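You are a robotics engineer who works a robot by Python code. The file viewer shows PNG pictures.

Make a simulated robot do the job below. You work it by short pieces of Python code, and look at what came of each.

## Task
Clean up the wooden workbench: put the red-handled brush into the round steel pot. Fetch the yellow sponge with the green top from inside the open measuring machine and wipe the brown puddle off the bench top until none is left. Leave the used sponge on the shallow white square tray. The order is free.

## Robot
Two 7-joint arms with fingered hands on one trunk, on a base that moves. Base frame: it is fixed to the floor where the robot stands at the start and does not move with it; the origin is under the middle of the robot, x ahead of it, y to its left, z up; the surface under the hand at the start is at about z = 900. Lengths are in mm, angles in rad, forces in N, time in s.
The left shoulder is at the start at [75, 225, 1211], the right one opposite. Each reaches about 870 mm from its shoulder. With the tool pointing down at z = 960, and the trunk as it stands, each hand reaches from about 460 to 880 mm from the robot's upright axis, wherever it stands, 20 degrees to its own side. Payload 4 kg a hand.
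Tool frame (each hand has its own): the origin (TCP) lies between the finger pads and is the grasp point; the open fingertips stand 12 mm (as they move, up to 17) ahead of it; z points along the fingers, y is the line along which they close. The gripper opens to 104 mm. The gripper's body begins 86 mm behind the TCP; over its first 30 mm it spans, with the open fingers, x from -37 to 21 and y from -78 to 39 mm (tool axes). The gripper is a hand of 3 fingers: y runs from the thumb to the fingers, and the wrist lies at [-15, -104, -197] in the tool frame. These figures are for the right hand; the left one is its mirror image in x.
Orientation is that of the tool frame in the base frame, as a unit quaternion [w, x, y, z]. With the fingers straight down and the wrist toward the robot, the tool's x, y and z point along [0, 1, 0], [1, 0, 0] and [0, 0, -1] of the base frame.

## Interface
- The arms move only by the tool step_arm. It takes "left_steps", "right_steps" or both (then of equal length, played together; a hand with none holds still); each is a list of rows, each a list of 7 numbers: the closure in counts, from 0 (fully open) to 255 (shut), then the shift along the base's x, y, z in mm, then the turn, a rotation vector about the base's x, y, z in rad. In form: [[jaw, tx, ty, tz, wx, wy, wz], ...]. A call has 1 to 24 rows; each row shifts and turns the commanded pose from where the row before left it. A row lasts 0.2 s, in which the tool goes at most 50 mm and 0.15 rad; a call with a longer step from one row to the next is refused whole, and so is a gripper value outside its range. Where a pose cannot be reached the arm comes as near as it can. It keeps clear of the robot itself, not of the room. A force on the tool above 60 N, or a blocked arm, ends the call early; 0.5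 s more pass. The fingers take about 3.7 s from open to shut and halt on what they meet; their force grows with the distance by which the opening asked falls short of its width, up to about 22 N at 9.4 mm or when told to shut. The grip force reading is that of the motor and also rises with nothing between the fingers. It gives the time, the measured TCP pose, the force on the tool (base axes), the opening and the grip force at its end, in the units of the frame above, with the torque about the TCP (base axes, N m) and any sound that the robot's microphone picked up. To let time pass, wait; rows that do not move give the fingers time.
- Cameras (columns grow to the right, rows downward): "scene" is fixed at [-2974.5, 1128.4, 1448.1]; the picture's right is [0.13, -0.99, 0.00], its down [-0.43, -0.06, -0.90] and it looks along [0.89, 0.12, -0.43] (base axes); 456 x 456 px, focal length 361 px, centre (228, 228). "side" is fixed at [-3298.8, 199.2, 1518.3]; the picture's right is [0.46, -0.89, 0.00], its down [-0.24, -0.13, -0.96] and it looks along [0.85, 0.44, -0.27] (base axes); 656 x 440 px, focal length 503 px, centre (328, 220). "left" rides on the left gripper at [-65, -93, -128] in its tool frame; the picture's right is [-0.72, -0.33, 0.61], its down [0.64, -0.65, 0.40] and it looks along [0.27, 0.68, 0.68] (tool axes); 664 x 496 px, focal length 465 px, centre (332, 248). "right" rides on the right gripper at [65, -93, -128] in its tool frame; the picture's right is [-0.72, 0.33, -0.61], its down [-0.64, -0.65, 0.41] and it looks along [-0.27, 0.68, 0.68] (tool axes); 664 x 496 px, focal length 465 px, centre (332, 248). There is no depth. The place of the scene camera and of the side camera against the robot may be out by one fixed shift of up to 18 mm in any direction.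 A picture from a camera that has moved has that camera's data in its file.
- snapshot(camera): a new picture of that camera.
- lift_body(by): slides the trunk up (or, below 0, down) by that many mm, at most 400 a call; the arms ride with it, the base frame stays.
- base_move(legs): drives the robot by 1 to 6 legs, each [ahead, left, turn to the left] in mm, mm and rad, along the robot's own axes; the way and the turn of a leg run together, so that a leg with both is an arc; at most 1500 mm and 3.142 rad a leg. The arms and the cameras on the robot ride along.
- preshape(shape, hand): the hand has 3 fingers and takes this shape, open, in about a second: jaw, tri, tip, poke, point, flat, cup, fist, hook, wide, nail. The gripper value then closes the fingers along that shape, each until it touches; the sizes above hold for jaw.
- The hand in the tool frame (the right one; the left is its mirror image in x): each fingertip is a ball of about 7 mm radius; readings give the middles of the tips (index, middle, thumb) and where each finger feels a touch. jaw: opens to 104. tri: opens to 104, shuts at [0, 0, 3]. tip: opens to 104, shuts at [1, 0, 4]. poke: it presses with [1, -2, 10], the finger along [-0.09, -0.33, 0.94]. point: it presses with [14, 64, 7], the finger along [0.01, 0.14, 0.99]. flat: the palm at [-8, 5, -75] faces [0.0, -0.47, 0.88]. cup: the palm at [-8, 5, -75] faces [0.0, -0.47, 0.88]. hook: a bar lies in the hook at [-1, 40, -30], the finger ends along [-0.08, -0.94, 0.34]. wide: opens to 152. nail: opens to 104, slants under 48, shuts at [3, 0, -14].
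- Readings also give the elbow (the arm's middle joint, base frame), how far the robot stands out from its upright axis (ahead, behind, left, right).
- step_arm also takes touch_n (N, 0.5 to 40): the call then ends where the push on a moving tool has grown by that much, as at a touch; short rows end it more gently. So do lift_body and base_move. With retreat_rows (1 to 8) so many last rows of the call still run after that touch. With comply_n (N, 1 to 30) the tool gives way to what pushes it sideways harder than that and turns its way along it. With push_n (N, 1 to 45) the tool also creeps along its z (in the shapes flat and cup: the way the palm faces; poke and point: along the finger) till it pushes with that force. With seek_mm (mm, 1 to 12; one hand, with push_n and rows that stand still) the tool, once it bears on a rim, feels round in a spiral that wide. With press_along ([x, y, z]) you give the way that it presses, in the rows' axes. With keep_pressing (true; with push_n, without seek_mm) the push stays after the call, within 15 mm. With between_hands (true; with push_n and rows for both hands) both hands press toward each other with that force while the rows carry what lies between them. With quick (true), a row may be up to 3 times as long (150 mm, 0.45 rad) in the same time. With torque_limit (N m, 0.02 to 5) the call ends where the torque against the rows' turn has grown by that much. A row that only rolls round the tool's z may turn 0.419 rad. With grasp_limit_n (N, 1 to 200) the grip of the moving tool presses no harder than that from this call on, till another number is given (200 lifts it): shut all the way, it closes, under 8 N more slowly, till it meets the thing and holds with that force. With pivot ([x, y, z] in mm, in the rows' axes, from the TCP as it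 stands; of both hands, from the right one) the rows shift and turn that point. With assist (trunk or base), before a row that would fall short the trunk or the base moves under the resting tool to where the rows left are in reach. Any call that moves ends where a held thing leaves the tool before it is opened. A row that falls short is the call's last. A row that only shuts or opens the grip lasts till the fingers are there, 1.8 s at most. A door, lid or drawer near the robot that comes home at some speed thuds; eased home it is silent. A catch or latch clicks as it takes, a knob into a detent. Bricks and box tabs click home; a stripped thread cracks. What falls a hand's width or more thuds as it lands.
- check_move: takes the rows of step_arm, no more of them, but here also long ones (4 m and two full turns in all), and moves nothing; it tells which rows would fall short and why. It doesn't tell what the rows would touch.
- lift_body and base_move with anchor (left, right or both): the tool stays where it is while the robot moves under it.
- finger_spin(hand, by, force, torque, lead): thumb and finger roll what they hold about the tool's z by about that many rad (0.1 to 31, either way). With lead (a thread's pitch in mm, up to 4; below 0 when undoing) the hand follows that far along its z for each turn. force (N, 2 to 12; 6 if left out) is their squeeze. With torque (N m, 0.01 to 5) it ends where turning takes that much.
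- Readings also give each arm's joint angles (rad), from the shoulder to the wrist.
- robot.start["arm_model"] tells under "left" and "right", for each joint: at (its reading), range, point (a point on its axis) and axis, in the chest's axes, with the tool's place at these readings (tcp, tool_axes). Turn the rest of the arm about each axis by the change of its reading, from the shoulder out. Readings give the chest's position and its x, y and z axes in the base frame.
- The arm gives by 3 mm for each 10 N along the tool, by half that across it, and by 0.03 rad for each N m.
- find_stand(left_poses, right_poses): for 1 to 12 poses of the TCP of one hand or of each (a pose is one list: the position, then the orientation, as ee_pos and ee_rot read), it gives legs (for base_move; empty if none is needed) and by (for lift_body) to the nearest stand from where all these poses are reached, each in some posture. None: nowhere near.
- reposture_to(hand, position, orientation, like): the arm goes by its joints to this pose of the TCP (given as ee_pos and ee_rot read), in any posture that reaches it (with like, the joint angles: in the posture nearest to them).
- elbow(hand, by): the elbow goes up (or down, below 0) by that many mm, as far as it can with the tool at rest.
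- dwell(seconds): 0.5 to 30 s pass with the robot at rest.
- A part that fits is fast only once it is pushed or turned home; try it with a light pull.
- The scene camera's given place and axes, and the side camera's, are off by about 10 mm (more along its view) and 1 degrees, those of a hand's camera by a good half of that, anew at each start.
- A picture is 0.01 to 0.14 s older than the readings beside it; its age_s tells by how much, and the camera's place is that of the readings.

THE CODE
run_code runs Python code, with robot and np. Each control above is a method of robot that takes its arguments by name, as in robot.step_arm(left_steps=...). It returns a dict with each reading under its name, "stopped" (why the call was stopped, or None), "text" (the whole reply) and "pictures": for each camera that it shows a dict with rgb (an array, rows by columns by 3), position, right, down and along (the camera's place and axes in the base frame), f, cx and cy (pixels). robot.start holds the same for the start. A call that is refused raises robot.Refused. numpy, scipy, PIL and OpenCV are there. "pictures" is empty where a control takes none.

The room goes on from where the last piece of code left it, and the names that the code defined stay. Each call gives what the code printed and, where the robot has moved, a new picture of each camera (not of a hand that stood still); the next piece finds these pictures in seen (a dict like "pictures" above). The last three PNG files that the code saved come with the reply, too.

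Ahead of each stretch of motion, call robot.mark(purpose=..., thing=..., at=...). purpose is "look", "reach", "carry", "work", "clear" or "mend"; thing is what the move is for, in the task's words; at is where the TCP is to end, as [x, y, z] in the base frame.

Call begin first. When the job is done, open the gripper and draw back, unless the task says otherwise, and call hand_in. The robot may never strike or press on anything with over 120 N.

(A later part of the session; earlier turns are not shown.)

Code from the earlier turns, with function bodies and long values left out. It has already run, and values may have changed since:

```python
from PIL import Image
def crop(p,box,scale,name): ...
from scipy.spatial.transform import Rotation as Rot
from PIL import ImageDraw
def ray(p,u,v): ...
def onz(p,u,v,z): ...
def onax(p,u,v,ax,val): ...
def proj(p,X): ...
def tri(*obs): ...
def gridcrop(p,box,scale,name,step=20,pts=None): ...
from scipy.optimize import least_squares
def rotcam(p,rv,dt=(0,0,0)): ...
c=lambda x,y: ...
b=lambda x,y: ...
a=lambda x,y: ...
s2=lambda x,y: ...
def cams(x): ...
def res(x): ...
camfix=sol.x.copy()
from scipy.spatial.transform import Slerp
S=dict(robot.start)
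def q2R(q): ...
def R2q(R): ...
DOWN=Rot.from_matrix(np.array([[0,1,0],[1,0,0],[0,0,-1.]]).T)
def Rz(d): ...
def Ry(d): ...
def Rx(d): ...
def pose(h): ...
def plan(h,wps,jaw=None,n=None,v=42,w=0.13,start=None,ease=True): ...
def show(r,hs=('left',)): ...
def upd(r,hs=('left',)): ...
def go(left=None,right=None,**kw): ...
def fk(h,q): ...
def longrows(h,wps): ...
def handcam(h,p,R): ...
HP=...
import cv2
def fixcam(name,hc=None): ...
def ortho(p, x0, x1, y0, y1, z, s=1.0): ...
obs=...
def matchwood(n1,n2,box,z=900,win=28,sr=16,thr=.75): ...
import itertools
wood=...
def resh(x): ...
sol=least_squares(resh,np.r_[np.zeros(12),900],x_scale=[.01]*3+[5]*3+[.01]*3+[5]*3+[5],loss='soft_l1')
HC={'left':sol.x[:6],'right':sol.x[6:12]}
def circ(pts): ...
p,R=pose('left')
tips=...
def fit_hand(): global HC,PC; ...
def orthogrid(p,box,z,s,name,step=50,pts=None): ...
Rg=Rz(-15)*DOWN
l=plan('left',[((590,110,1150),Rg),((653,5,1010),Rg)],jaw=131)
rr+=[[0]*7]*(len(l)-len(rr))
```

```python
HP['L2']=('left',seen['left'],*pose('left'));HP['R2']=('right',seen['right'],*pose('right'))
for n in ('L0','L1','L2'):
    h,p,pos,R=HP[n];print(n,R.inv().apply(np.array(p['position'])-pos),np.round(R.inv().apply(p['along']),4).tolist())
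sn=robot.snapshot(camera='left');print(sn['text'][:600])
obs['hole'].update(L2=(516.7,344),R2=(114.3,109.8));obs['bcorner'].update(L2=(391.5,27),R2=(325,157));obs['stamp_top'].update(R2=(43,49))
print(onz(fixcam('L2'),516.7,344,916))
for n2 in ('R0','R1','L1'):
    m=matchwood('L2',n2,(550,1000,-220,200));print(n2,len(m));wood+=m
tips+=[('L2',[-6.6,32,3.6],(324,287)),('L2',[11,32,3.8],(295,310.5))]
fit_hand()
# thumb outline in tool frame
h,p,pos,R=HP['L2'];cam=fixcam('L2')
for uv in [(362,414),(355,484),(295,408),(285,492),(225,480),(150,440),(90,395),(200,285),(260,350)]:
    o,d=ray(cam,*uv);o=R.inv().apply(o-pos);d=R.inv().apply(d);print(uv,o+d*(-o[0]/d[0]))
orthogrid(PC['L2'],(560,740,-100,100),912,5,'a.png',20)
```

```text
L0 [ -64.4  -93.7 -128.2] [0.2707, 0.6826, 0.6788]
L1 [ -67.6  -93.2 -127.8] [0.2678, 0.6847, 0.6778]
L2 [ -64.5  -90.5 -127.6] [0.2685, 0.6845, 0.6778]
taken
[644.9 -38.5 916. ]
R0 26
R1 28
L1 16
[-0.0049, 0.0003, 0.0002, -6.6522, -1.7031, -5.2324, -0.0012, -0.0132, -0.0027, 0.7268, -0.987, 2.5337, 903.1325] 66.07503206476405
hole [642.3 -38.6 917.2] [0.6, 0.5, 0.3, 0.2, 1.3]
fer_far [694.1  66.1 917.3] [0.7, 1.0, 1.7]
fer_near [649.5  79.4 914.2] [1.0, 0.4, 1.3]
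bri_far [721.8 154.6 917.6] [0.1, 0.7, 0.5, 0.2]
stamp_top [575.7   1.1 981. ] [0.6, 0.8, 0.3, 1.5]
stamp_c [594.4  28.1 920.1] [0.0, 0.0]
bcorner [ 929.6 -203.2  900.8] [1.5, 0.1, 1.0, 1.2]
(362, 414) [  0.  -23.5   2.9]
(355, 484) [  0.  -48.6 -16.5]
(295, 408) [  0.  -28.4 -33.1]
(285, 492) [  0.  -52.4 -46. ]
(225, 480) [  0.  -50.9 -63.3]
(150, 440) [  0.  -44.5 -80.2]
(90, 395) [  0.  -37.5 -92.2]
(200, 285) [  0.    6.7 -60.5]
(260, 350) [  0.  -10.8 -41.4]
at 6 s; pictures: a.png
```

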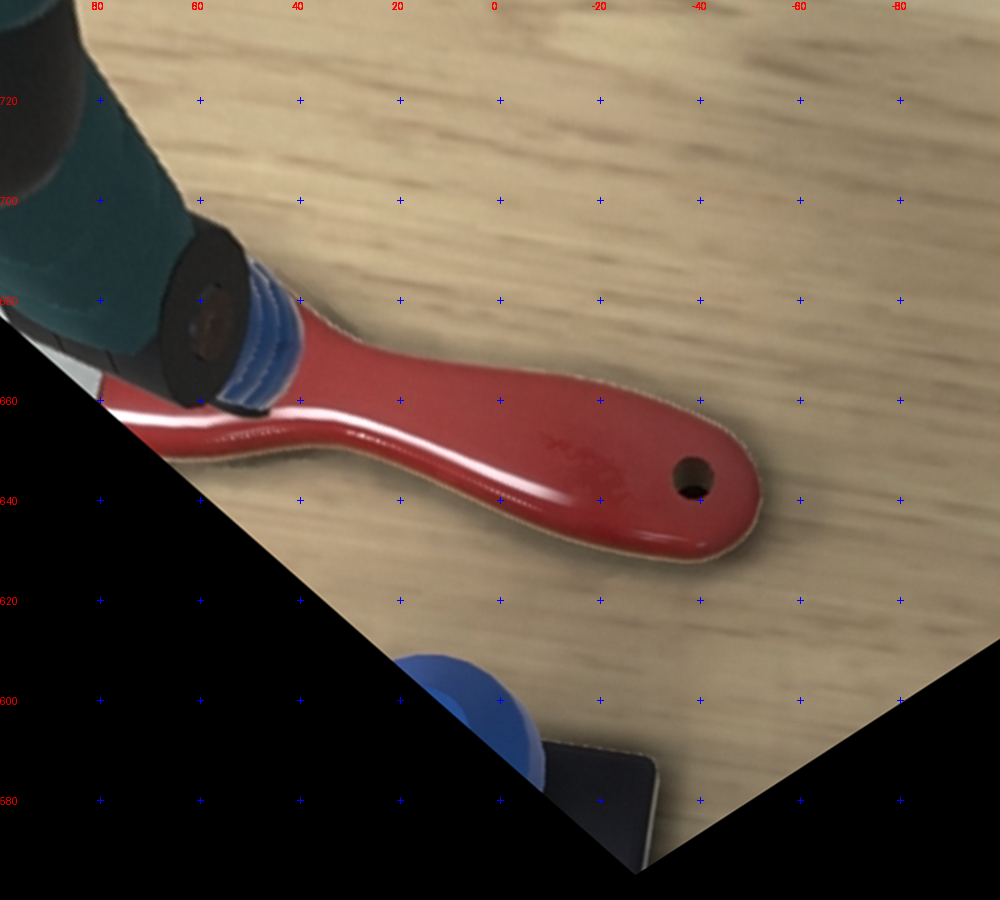

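```python
robot.mark(purpose='reach',thing='red-handled brush',at=[653,3,914])
l=plan('left',[((653,3,924),Rg)],start=(np.array([651.5,5.4,1011]),pose('left')[1]),v=30)
r=go(l)
r=go([[131,0,0,-1.5,0,0,0]]*10,touch_n=2)
```

```text
t 7.7 stopped: None base [1.7, 1.5, 0.002] chest [2.9, -1.0, 1208.9] out [721.0, 306.0, 386.0, 596.0]
left {'ee_pos': [652.0, 2.4, 922.2], 'ee_rot': [-0.001, 0.792, 0.61, 0.002], 'wrist_force': [-0.9, 0.0, 0.7], 'wrist_torque': [0.01, -0.02, -0.01], 'gripper_width': 50.3, 'finger_force': 0.0, 'shape': 'jaw', 'fingertips': [[-6.6, 32.0, 3.6], [11.0, 32.0, 3.8], [-0.4, -32.6, 2.3]], 'joint angles': [1.103, 0.564, -1.059, 1.52, 0.721, -1.199, 0.909], 'elbow': [379.3, 316.0, 1114.2]}
{"left joints allow a turn about the tool's z of": [1.745, -1.745]}
t 10.2 stopped: stopped in row 10 (left hand): the force on the tool changed by as much as was asked; the commanded pose now lies on the row's line, as far along as the tool got base [1.7, 1.5, 0.002] chest [3.0, -1.3, 1209.9] out [722.0, 306.0, 384.0, 595.0]
left {'ee_pos': [651.8, 1.9, 912.2], 'ee_rot': [0.0, 0.792, 0.61, 0.002], 'wrist_force': [0.1, -0.5, 2.0], 'wrist_torque': [-0.01, -0.04, 0.03], 'gripper_width': 50.5, 'finger_force': 0.0, 'shape': 'jaw', 'fingertips': [[-6.6, 32.0, 3.6], [11.0, 32.0, 3.8], [-0.4, -32.6, 2.3]], 'touch': [[-10.1, 34.5, 11.9], None, None], 'joint angles': [1.101, 0.559, -1.084, 1.503, 0.712, -1.169, 0.922], 'elbow': [377.6, 317.8, 1114.5]}
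{"left joints allow a turn about the tool's z of": [1.571, -1.745], 'stopped in row 10 (left hand)': "the force on the tool changed by as much as was asked; the commanded pose now lies on the row's line, as far along as the tool got"}
at 10 s; pictures: scene, left, side
```

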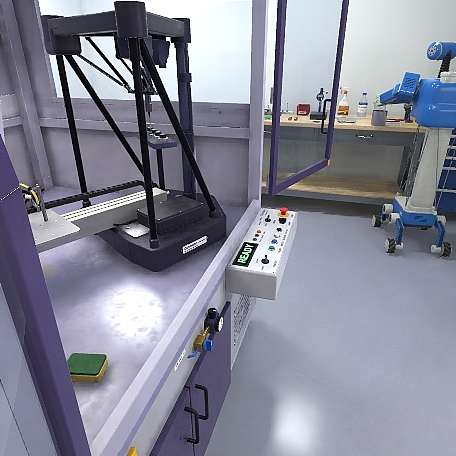

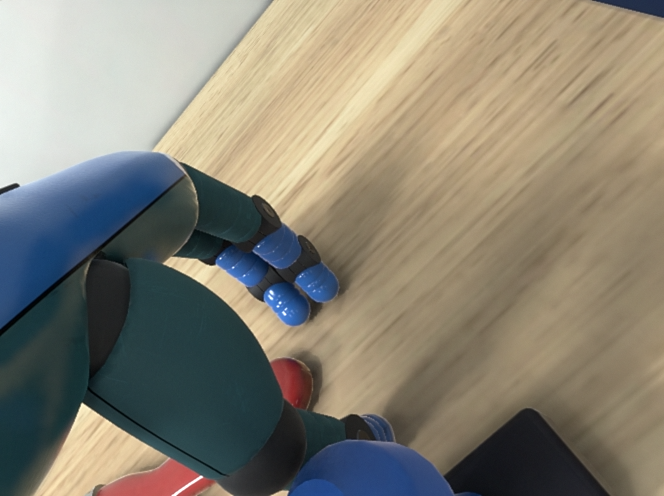

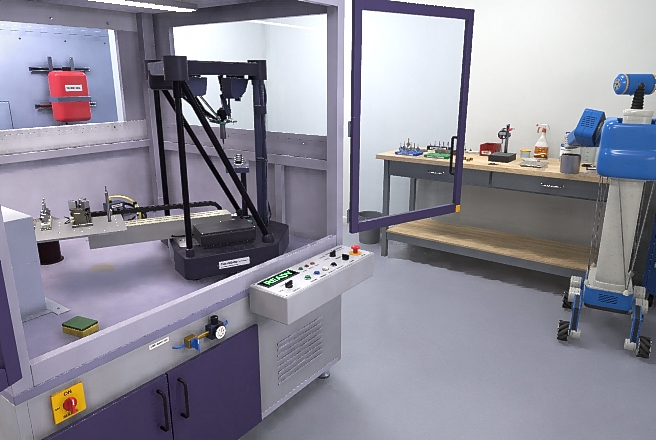

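```python
r=go([[255,0,0,0,0,0,0]]*3)
```

```text
t 13.4 stopped: None base [1.7, 1.5, 0.002] chest [3.1, -1.4, 1209.9] out [701.0, 306.0, 383.0, 596.0]
left {'ee_pos': [652.3, 1.7, 912.1], 'ee_rot': [-0.002, 0.791, 0.611, -0.001], 'wrist_force': [-1.0, 0.3, 0.2], 'mean force': [0.21, -0.03, 1.27], 'wrist_torque': [0.01, -0.02, -0.03], 'gripper_width': 0.1, 'finger_force': 2.6, 'shape': 'jaw', 'fingertips': [[-6.6, 3.3, 4.5], [10.4, 1.9, 3.4], [0.6, -2.8, 1.9]], 'joint angles': [1.103, 0.555, -1.082, 1.494, 0.724, -1.171, 0.915], 'elbow': [377.1, 312.7, 1114.0]}
{"left joints allow a turn about the tool's z of": [1.571, -1.745]}
at 13 s; pictures: scene, left, side
```

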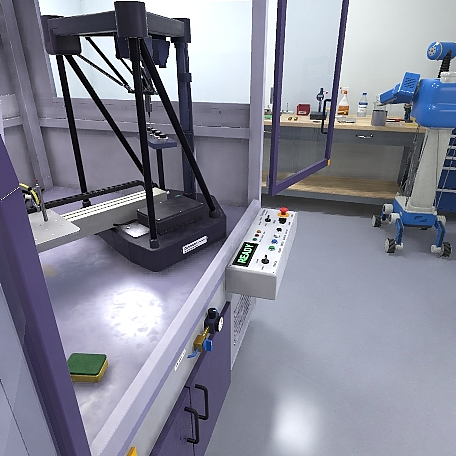

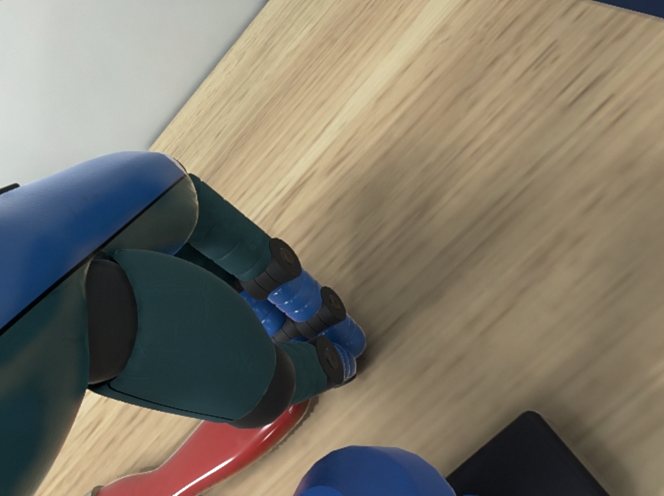

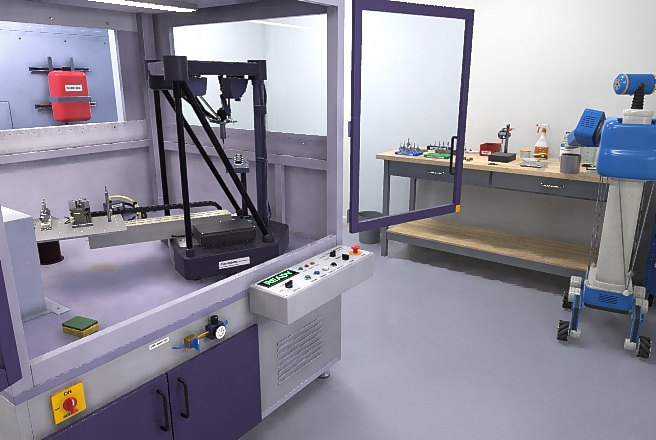

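```python
HP['L3']=('left',seen['left'],*pose('left'))
orthogrid(fixcam('L3'),(560,740,-100,140),912,5,'a.png',20)
sn=robot.snapshot(camera='right');HP['R3']=('right',sn['pictures']['right'],*pose('right'))
orthogrid(fixcam('R3'),(540,760,-100,200),912,4,'b.png',20)
orthogrid(fixcam('R2'),(540,760,-100,200),912,4,'c.png',20)
```

```text
at 13 s; pictures: a.png, b.png, c.png
```

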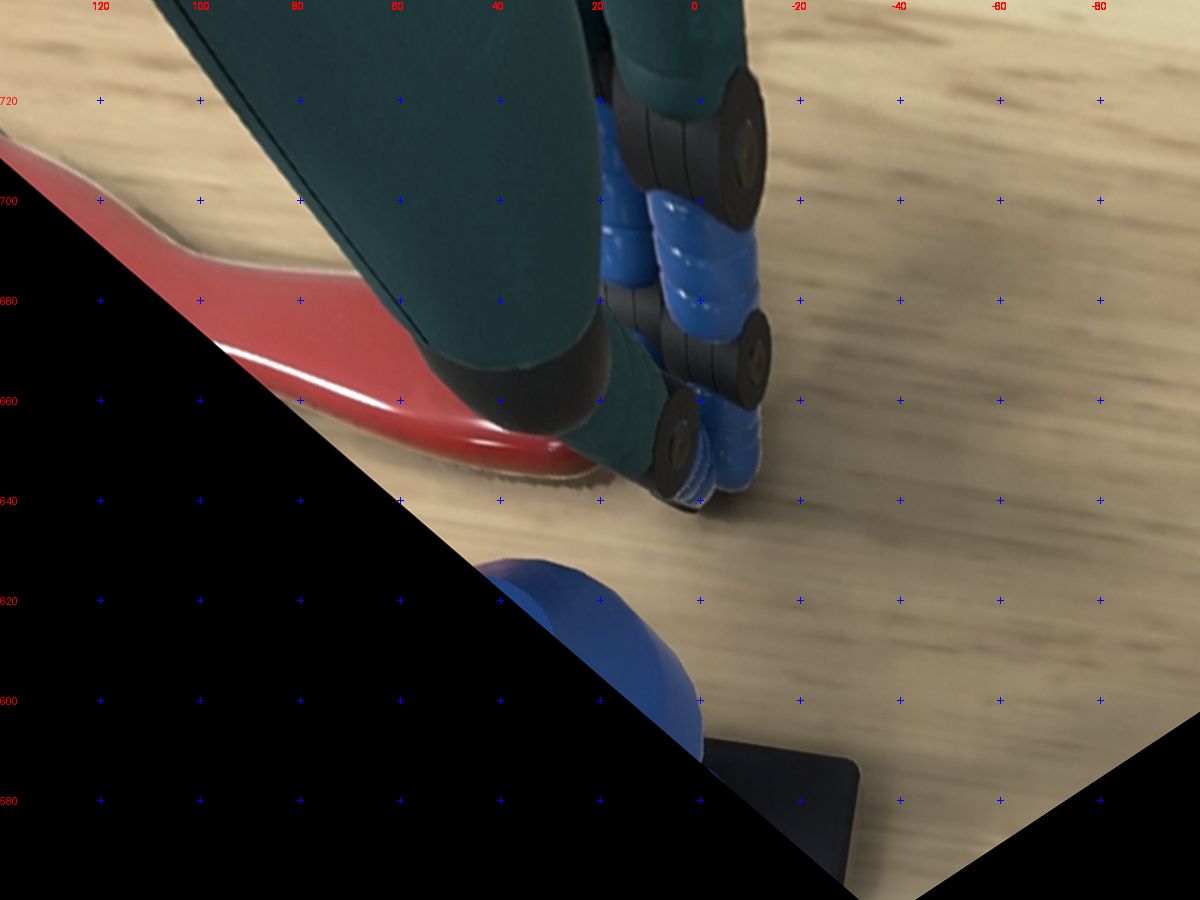

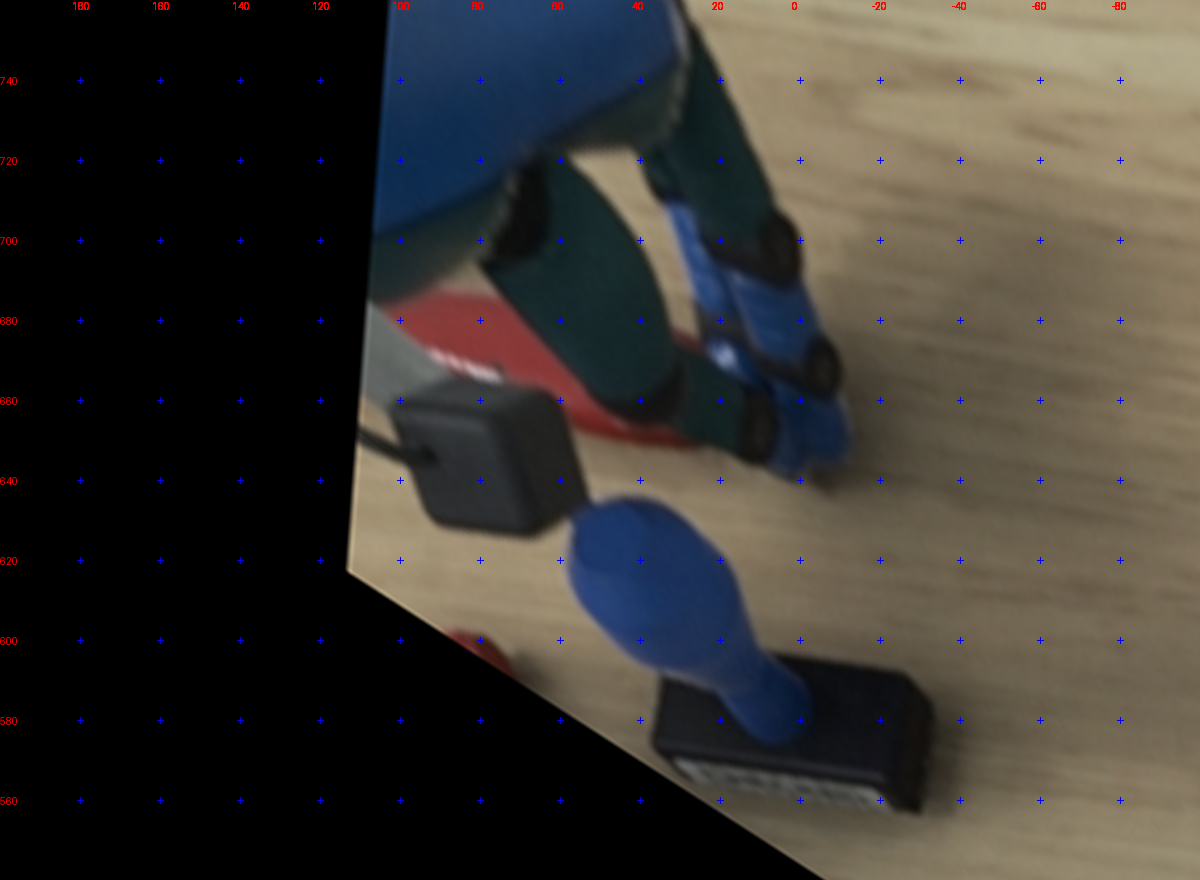

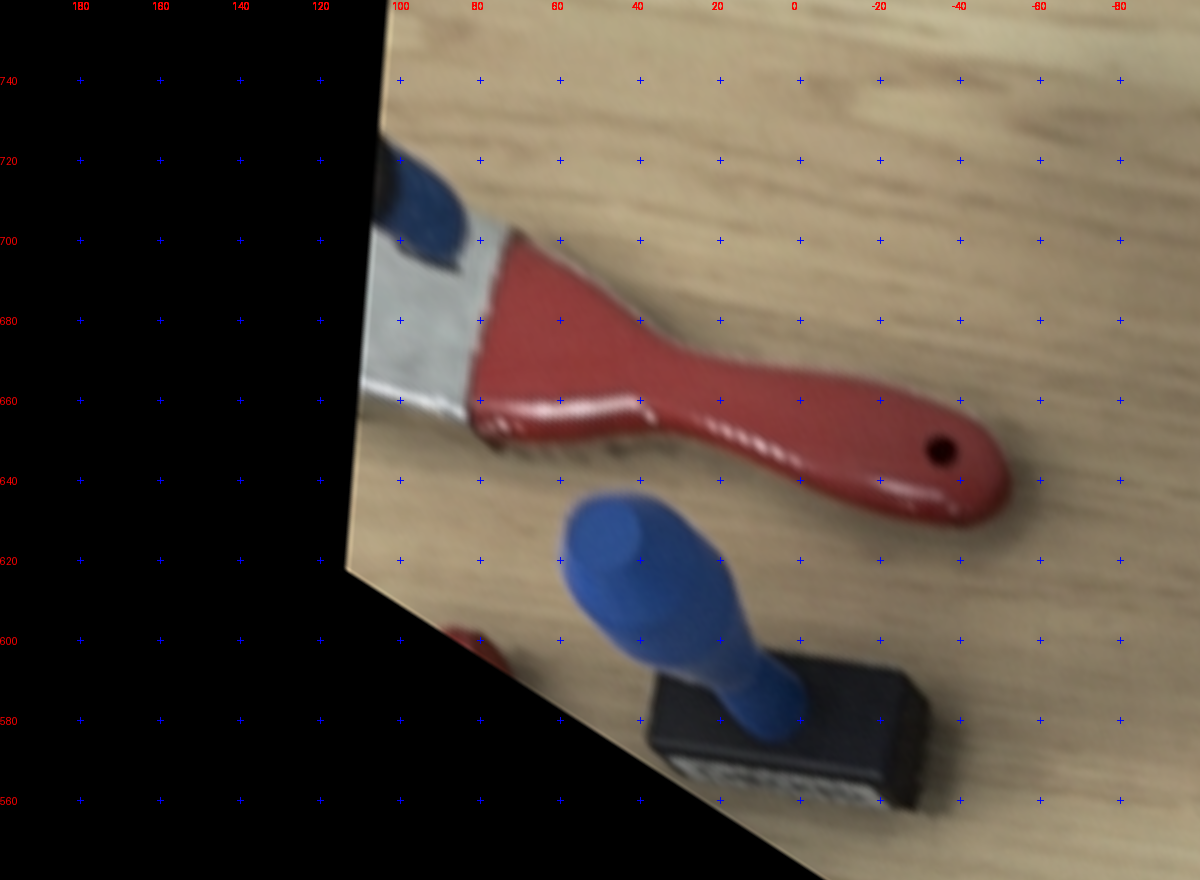

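```python
robot.mark(purpose='mend',thing='red-handled brush',at=[670,66,913])
l=plan('left',[((653,6,930),Rg),((670,66,932),Rg)],jaw=131,n=8)
l+=[[131,0,0,z,0,0,0] for z in (-4,-7,-5,-3)]
r=go(l)
HP['L4']=('left',robot.snapshot(camera='left')['pictures']['left'],*pose('left'))
p,R=pose('left')
orthogrid(fixcam('L4'),(580,760,-40,200),908,5,'a.png',20,[p+R.apply(t) for t in S['left_fingertips']])
```

```text
t 16.3 stopped: None base [1.7, 1.5, 0.002] chest [3.2, -1.1, 1209.9] out [739.0, 306.0, 426.0, 595.0]
left {'ee_pos': [670.6, 67.5, 912.1], 'ee_rot': [0.0, 0.794, 0.607, 0.002], 'wrist_force': [-1.0, -0.2, -0.2], 'wrist_torque': [-0.02, -0.04, 0.0], 'gripper_width': 50.3, 'finger_force': 0.0, 'shape': 'jaw', 'fingertips': [[-5.6, 32.4, 3.9], [10.7, 31.9, 4.3], [0.5, -32.7, 3.7]], 'joint angles': [1.051, 0.679, -1.033, 1.508, 0.784, -1.101, 0.791], 'elbow': [362.2, 352.9, 1116.4]}
{"left joints allow a turn about the tool's z of": [1.571, -1.92]}
at 16 s; pictures: scene, left, side, a.png
```

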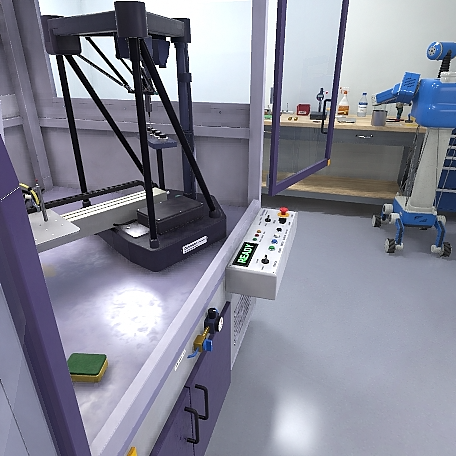

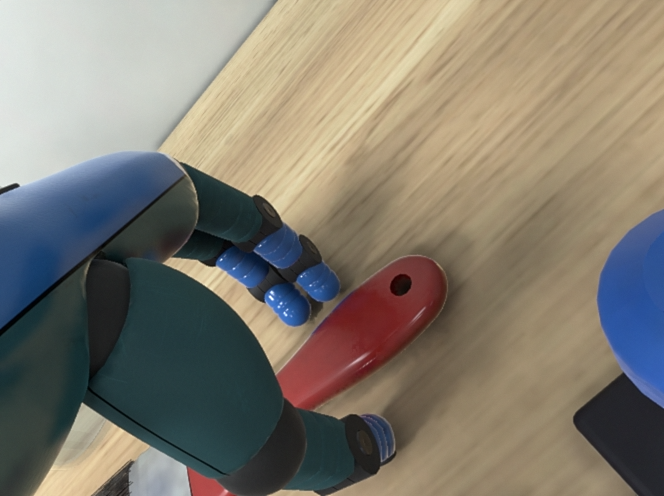

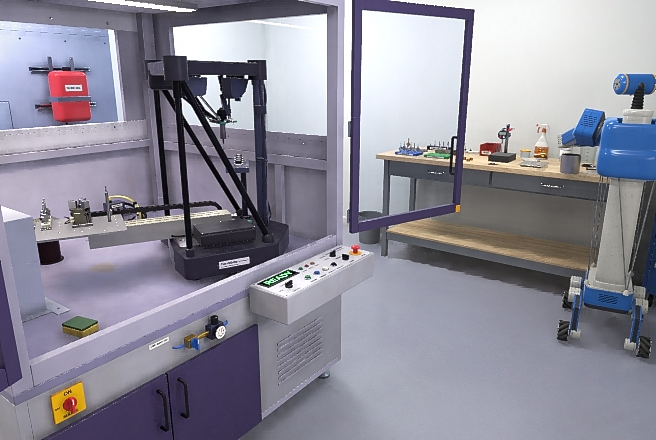

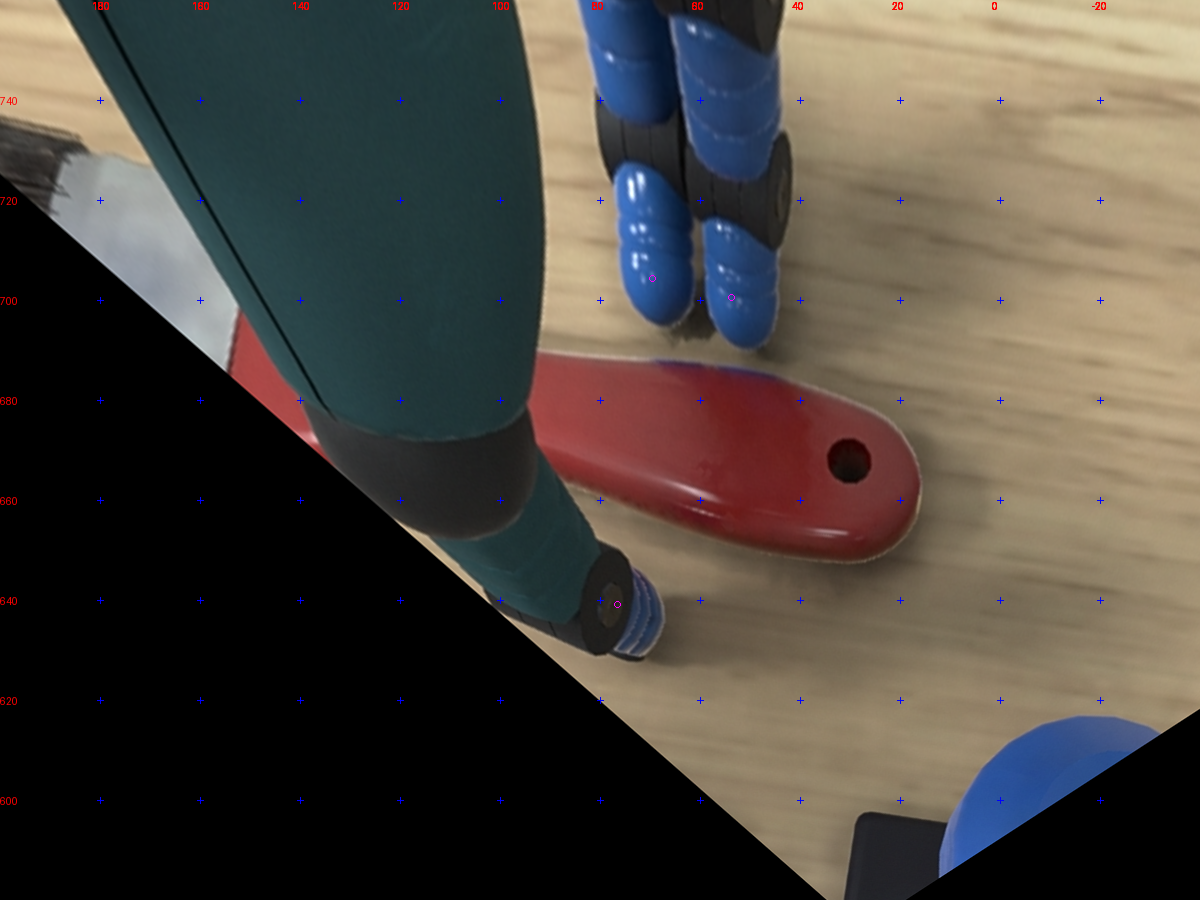

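```python
robot.mark(purpose='reach',thing='red-handled brush',at=[672,66,912])
r=go([[255,2,-0.5,-0.3,0,0,0]]+[[255,0,0,0,0,0,0]]*7)
```

```text
t 18.3 stopped: None base [1.7, 1.5, 0.002] chest [3.2, -1.1, 1209.9] out [728.0, 306.0, 426.0, 595.0]
left {'ee_pos': [671.9, 67.1, 911.8], 'ee_rot': [0.0, 0.794, 0.608, 0.002], 'wrist_force': [-1.3, 0.9, -0.2], 'mean force': [0.07, -0.11, -0.08], 'wrist_torque': [0.01, -0.01, 0.02], 'gripper_width': 19.9, 'finger_force': 21.7, 'shape': 'jaw', 'fingertips': [[-6.9, 15.1, 3.8], [10.9, 14.1, 3.9], [0.1, -22.4, 2.8]], 'touch': [[-6.7, 11.5, 4.0], [10.2, 9.6, 4.1], [-1.2, -16.9, 2.9]], 'joint angles': [1.051, 0.677, -1.031, 1.503, 0.785, -1.1, 0.787], 'elbow': [362.2, 352.9, 1116.4]}
{"left joints allow a turn about the tool's z of": [1.571, -1.92]}
at 18 s; pictures: scene, left, side
```

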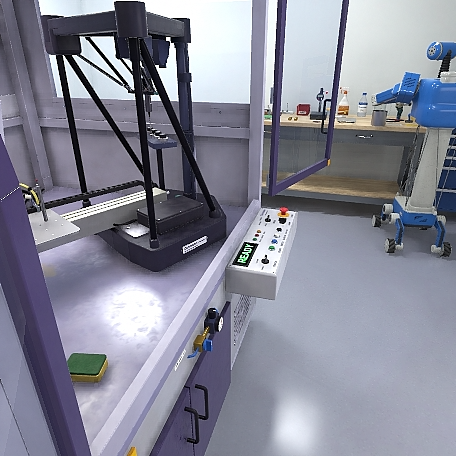

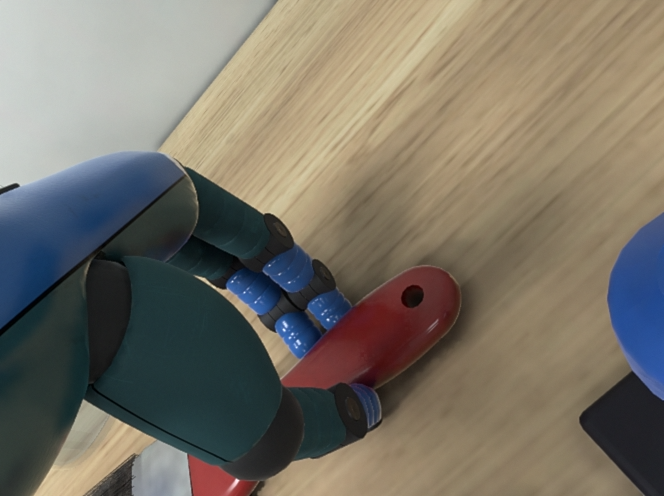

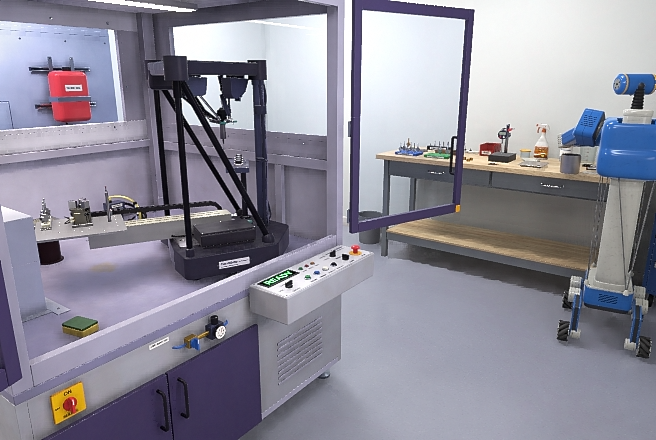

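```python
POT=np.array([397,306,0.]);TIPB=np.array([171,-2,4.])
ud=Rz(-15).apply([0,1,0])
Rp=Rz(-15)*Rx(-65)*DOWN
pre=POT+[0,0,1050]-15*ud-Rp.apply(TIPB)
print(pre)
l=plan('left',[((660,68,975),Rg),((610,95,1090),Rz(-15)*Rx(-12)*DOWN),((490,180,1200),Rz(-15)*Rx(-45)*DOWN),(pre,Rp)],v=32,w=.1)
print(len(l),robot.check_move(left_steps=l)['text'])
robot.mark(purpose='carry',thing='red-handled brush',at=[384,255,1048])
r=go(l)
```

```text
[ 377.3  224.7 1206.7]
17 every row is in reach
left fingertips at the last pose, as now bent (base frame): [[391.0, 214.0, 1212.0], [392.0, 221.0, 1196.0], [356.0, 227.0, 1206.0]]
t 22.9 stopped: None base [1.7, 1.5, 0.002] chest [0.9, 1.2, 1211.2] out [497.0, 307.0, 600.0, 594.0]
left {'ee_pos': [377.5, 222.5, 1206.9], 'ee_rot': [0.326, 0.67, 0.513, -0.427], 'wrist_force': [-0.1, -0.4, -0.7], 'wrist_torque': [-0.06, 0.0, 0.02], 'gripper_width': 18.8, 'finger_force': 21.8, 'shape': 'jaw', 'fingertips': [[-6.9, 15.1, 3.8], [10.8, 15.3, 4.6], [0.1, -22.4, 2.8]], 'touch': [[-6.8, 10.5, 4.7], [9.7, 10.7, 3.8], [-0.7, -17.4, 3.2]], 'joint angles': [-0.089, 1.161, 0.56, 2.241, 2.189, -1.134, 0.712], 'elbow': [75.7, 522.7, 1095.9]}
{"left joints allow a turn about the tool's z of": [2.793, -2.618]}
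at 23 s; pictures: scene, left, side
```

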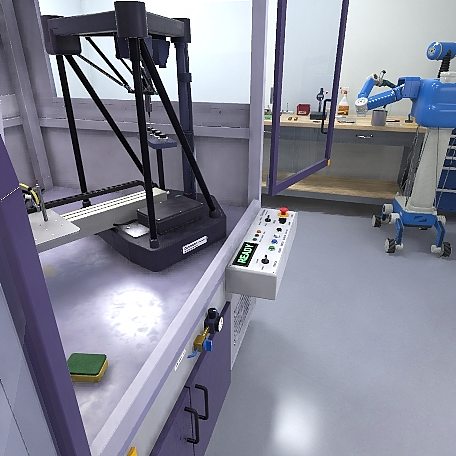

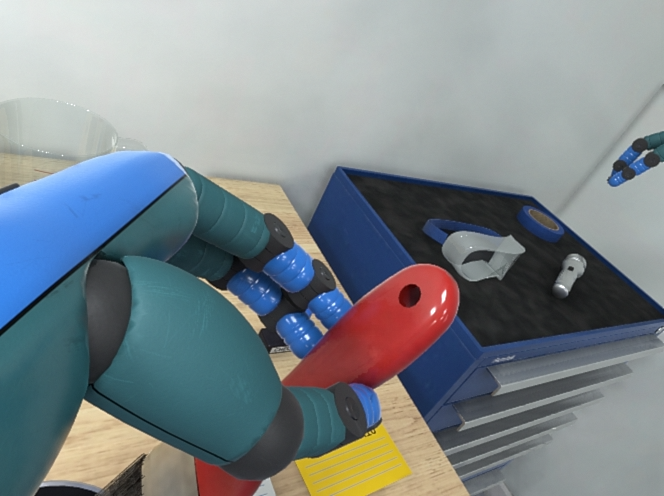

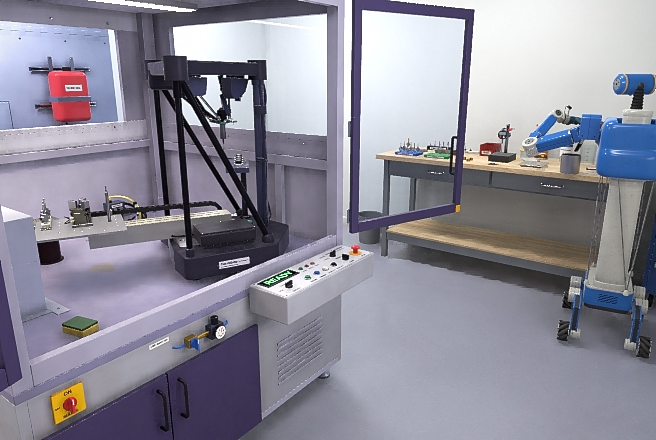

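```python
HP['L5']=('left',seen['left'],*pose('left'))
def fixed(name,pic=None):
    p=pic or seen[name]
    return rotcam(p,camfix[:3],camfix[3:6]) if name=='scene' else rotcam(p,camfix[6:9],camfix[9:12])
p,R=pose('left')
rim=[POT+[60*np.cos(t),60*np.sin(t),1019] for t in np.linspace(0,6.28,24)]
bp=[p+R.apply(TIPB+[0,s,0]) for s in(-26,26)]+[p]
gridcrop(fixcam('L5'),(0,300,480,496),2.5,'a.png',20,rim+bp)
gridcrop(fixed('side'),(480,90,620,190),8,'b.png',10,bp)
gridcrop(fixed('scene'),(310,60,430,140),9,'c.png',10,bp)
```

```text
at 23 s; pictures: a.png, b.png, c.png
```

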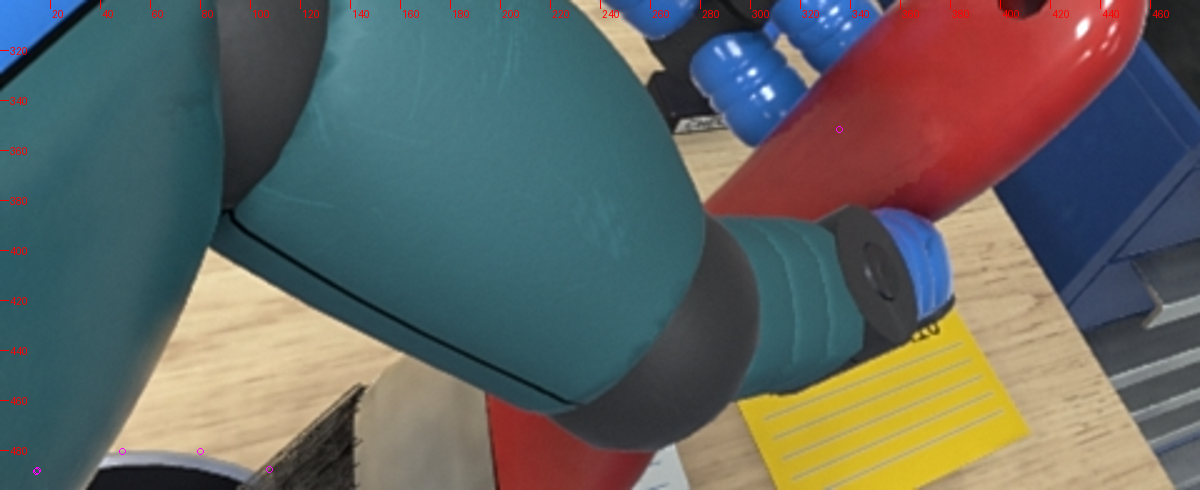

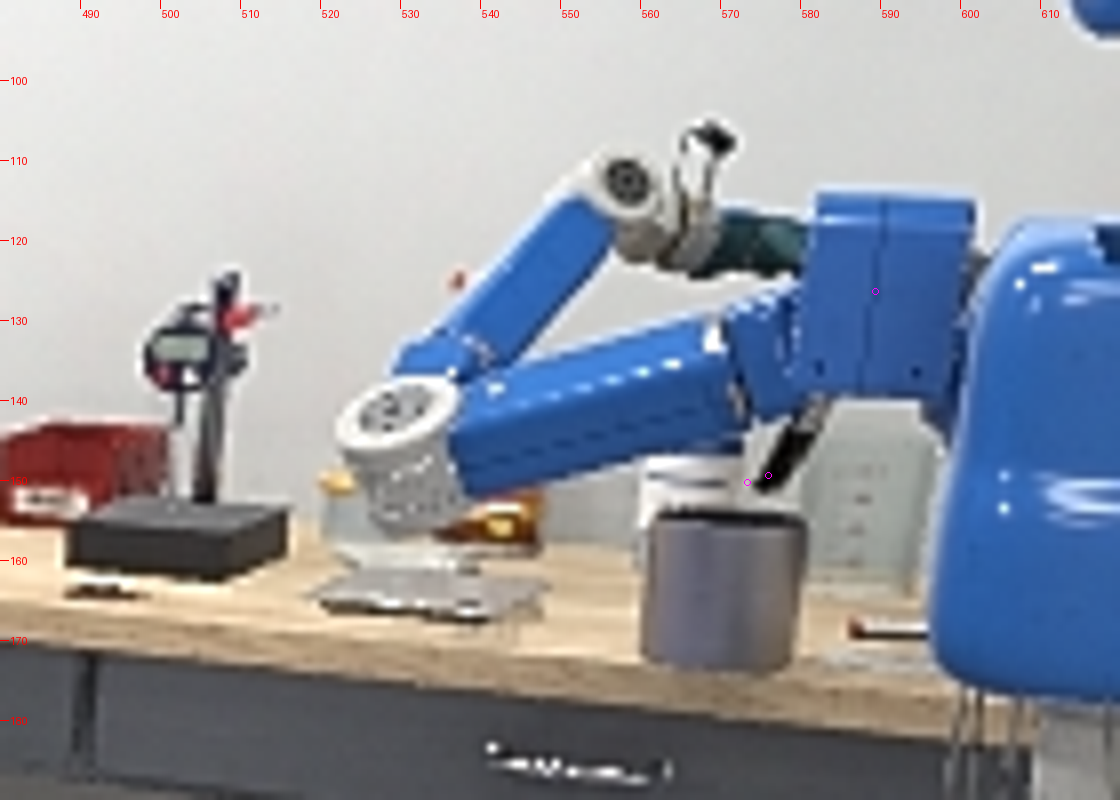

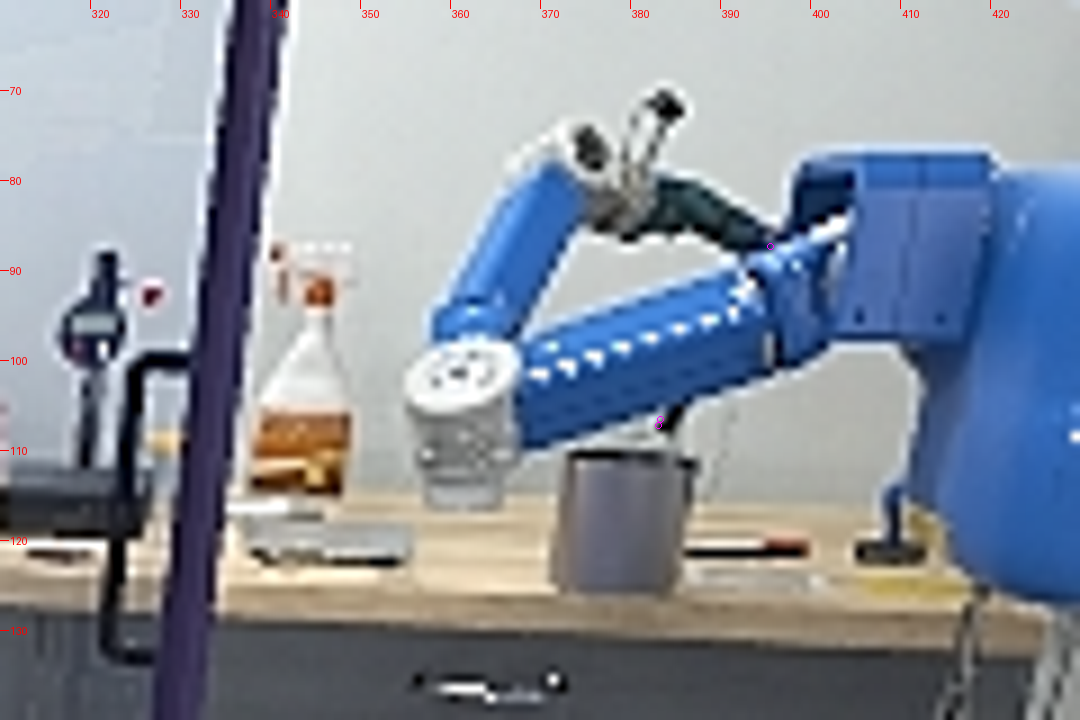

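```python
Rq=Rz(-15)*Rx(-56)*DOWN
Rm=Rz(-15)*Rx(-62)*DOWN
w1=POT+[0,0,1000]+5*ud-Rm.apply(TIPB); w2=POT+[0,0,926]+38*ud-Rq.apply(TIPB)
print(w1,w2)
robot.mark(purpose='carry',thing='red-handled brush',at=(w2+[0,0,-16]).tolist())
r=go(plan('left',[(w1,Rm),(w2,Rq)],v=20))
r=go([[255,0,0,-2,0,0,0]]*12,touch_n=1.5)
gridcrop(robot.snapshot(camera='side')['pictures']['side'],(480,90,620,190),8,'b.png',10)
```

```text
[ 380.4  236.2 1152.9] [ 384.9  253.  1070. ]
t 25.0 stopped: None base [1.7, 1.5, 0.002] chest [0.7, 1.2, 1211.6] out [497.0, 307.0, 576.0, 594.0]
left {'ee_pos': [383.4, 253.3, 1069.1], 'ee_rot': [0.288, 0.699, 0.537, -0.374], 'wrist_force': [0.3, 0.1, -0.8], 'wrist_torque': [-0.01, -0.03, 0.0], 'gripper_width': 18.5, 'finger_force': 21.9, 'shape': 'jaw', 'fingertips': [[-6.9, 15.1, 3.8], [10.9, 14.5, 3.9], [-1.4, -22.1, 2.6]], 'touch': [[-6.4, 10.8, 4.1], [10.3, 9.0, 3.7], [-1.5, -16.7, 2.2]], 'joint angles': [-0.264, 1.009, 0.424, 2.196, 1.977, -1.164, 0.367], 'elbow': [29.8, 504.0, 1052.1]}
{"left joints allow a turn about the tool's z of": [3.142, -2.967]}
t 28.1 stopped: stopped in row 12 (left hand): the force on the tool changed by as much as was asked; the commanded pose now lies on the row's line, as far along as the tool got base [1.7, 1.5, 0.002] chest [0.7, 1.1, 1211.6] out [497.0, 307.0, 571.0, 594.0]
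left {'ee_pos': [386.0, 254.6, 1050.0], 'ee_rot': [0.287, 0.699, 0.537, -0.373], 'wrist_force': [0.1, 0.3, -0.6], 'wrist_torque': [0.03, -0.02, -0.01], 'gripper_width': 18.4, 'finger_force': 22.0, 'shape': 'jaw', 'fingertips': [[-6.9, 15.1, 3.8], [10.9, 14.5, 3.9], [0.3, -22.0, 2.7]], 'touch': [[-7.6, 10.7, 3.7], [11.2, 9.4, 3.8], [-0.9, -16.4, 2.7]], 'joint angles': [-0.267, 0.984, 0.386, 2.175, 1.95, -1.155, 0.326], 'elbow': [28.2, 495.6, 1046.8]}
{"left joints allow a turn about the tool's z of": [3.142, -2.967], 'stopped in row 12 (left hand)': "the force on the tool changed by as much as was asked; the commanded pose now lies on the row's line, as far along as the tool got"}
at 28 s; pictures: scene, left, side, b.png
```

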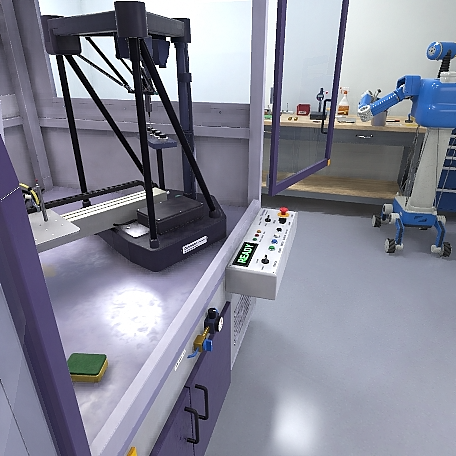

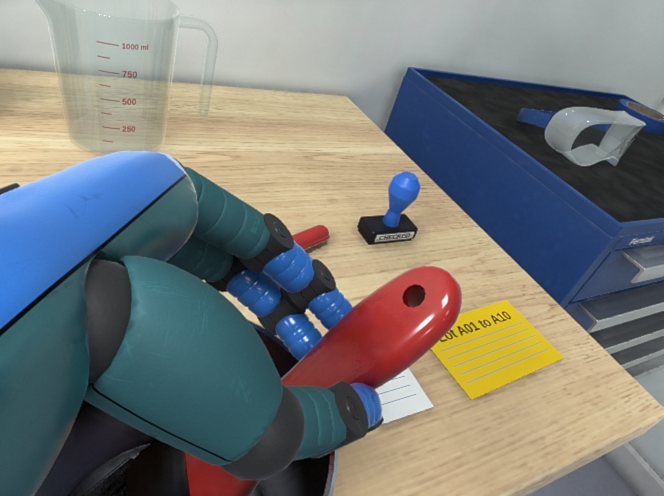

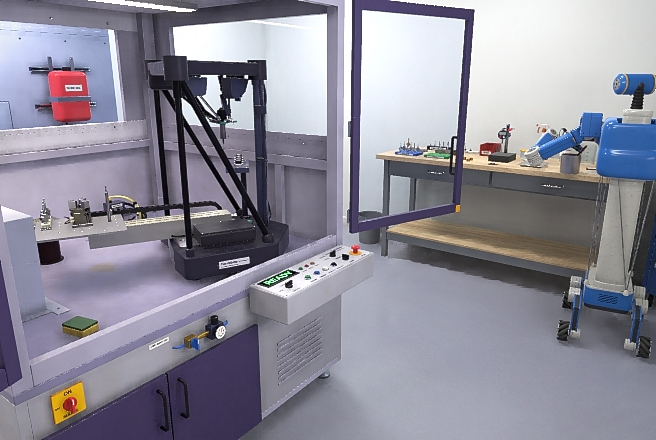

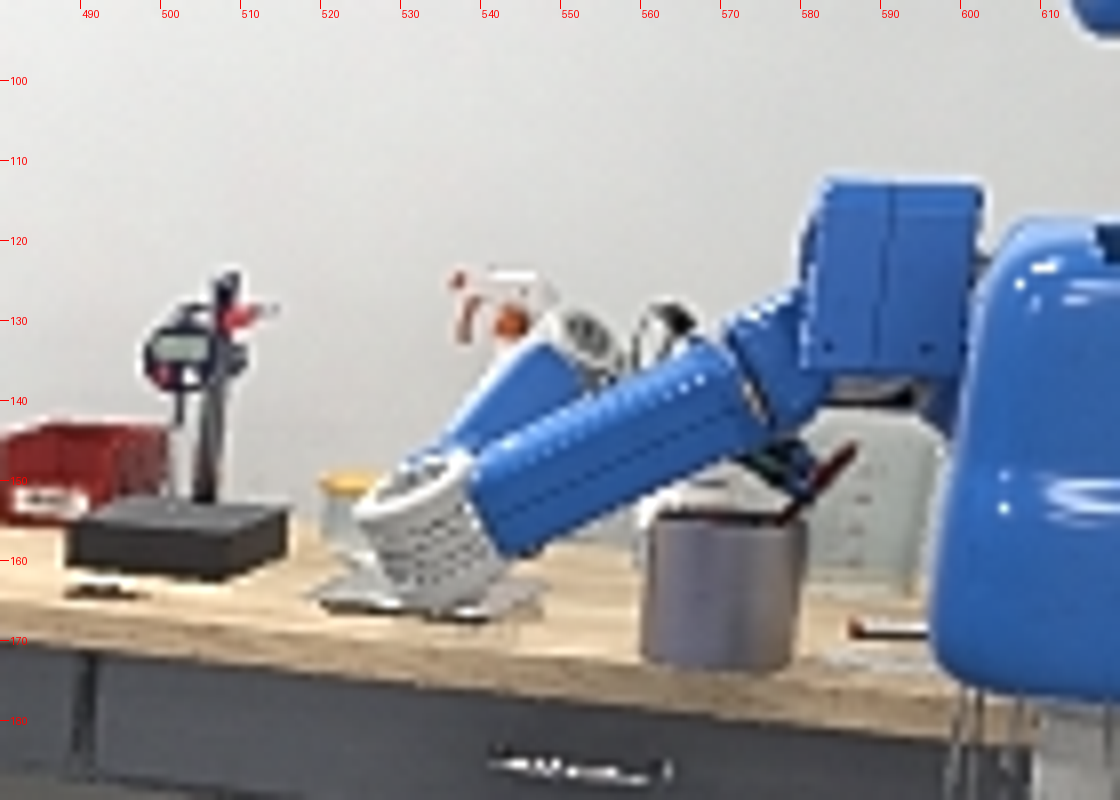

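```python
p,R=pose('left')
Rt=Rz(-70)*DOWN
back=p-R.apply([0,0,55])+[0,0,25]
l=plan('left',[(back,R),((440,320,1180),Slerp([0,1],Rot.concatenate([R,Rt]))(.45)),((530,290,1230),Rt)],jaw=0,v=35,w=.12)
print(len(l),robot.check_move(left_steps=l)['text'])
robot.mark(purpose='clear',thing='red-handled brush',at=[530,290,1230])
r=go([[140,0,0,0,0,0,0]]+l)
gridcrop(robot.snapshot(camera='side')['pictures']['side'],(480,90,620,190),8,'b.png',10)
```

```text
15 every row is in reach
left fingertips at the last pose, as now bent (base frame): [[528.0, 274.0, 1226.0], [545.0, 281.0, 1226.0], [522.0, 311.0, 1227.0]]
t 32.8 stopped: None base [1.7, 1.5, 0.002] chest [2.9, -0.2, 1209.4] out [575.0, 306.0, 553.0, 594.0]
left {'ee_pos': [530.8, 289.3, 1229.6], 'ee_rot': [0.003, 0.985, 0.174, -0.001], 'wrist_force': [0.0, 0.4, 0.0], 'wrist_torque': [0.02, 0.05, 0.0], 'gripper_width': 97.5, 'finger_force': 0.0, 'shape': 'jaw', 'fingertips': [[-5.9, 57.1, 2.5], [10.6, 58.5, 3.8], [0.4, -59.4, 1.1]], 'joint angles': [1.033, 1.173, -0.211, 1.557, 1.868, -1.787, -0.527], 'elbow': [282.8, 476.3, 1212.6]}
{"left joints allow a turn about the tool's z of": [1.047, -3.84]}
at 33 s; pictures: scene, left, side, b.png
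```

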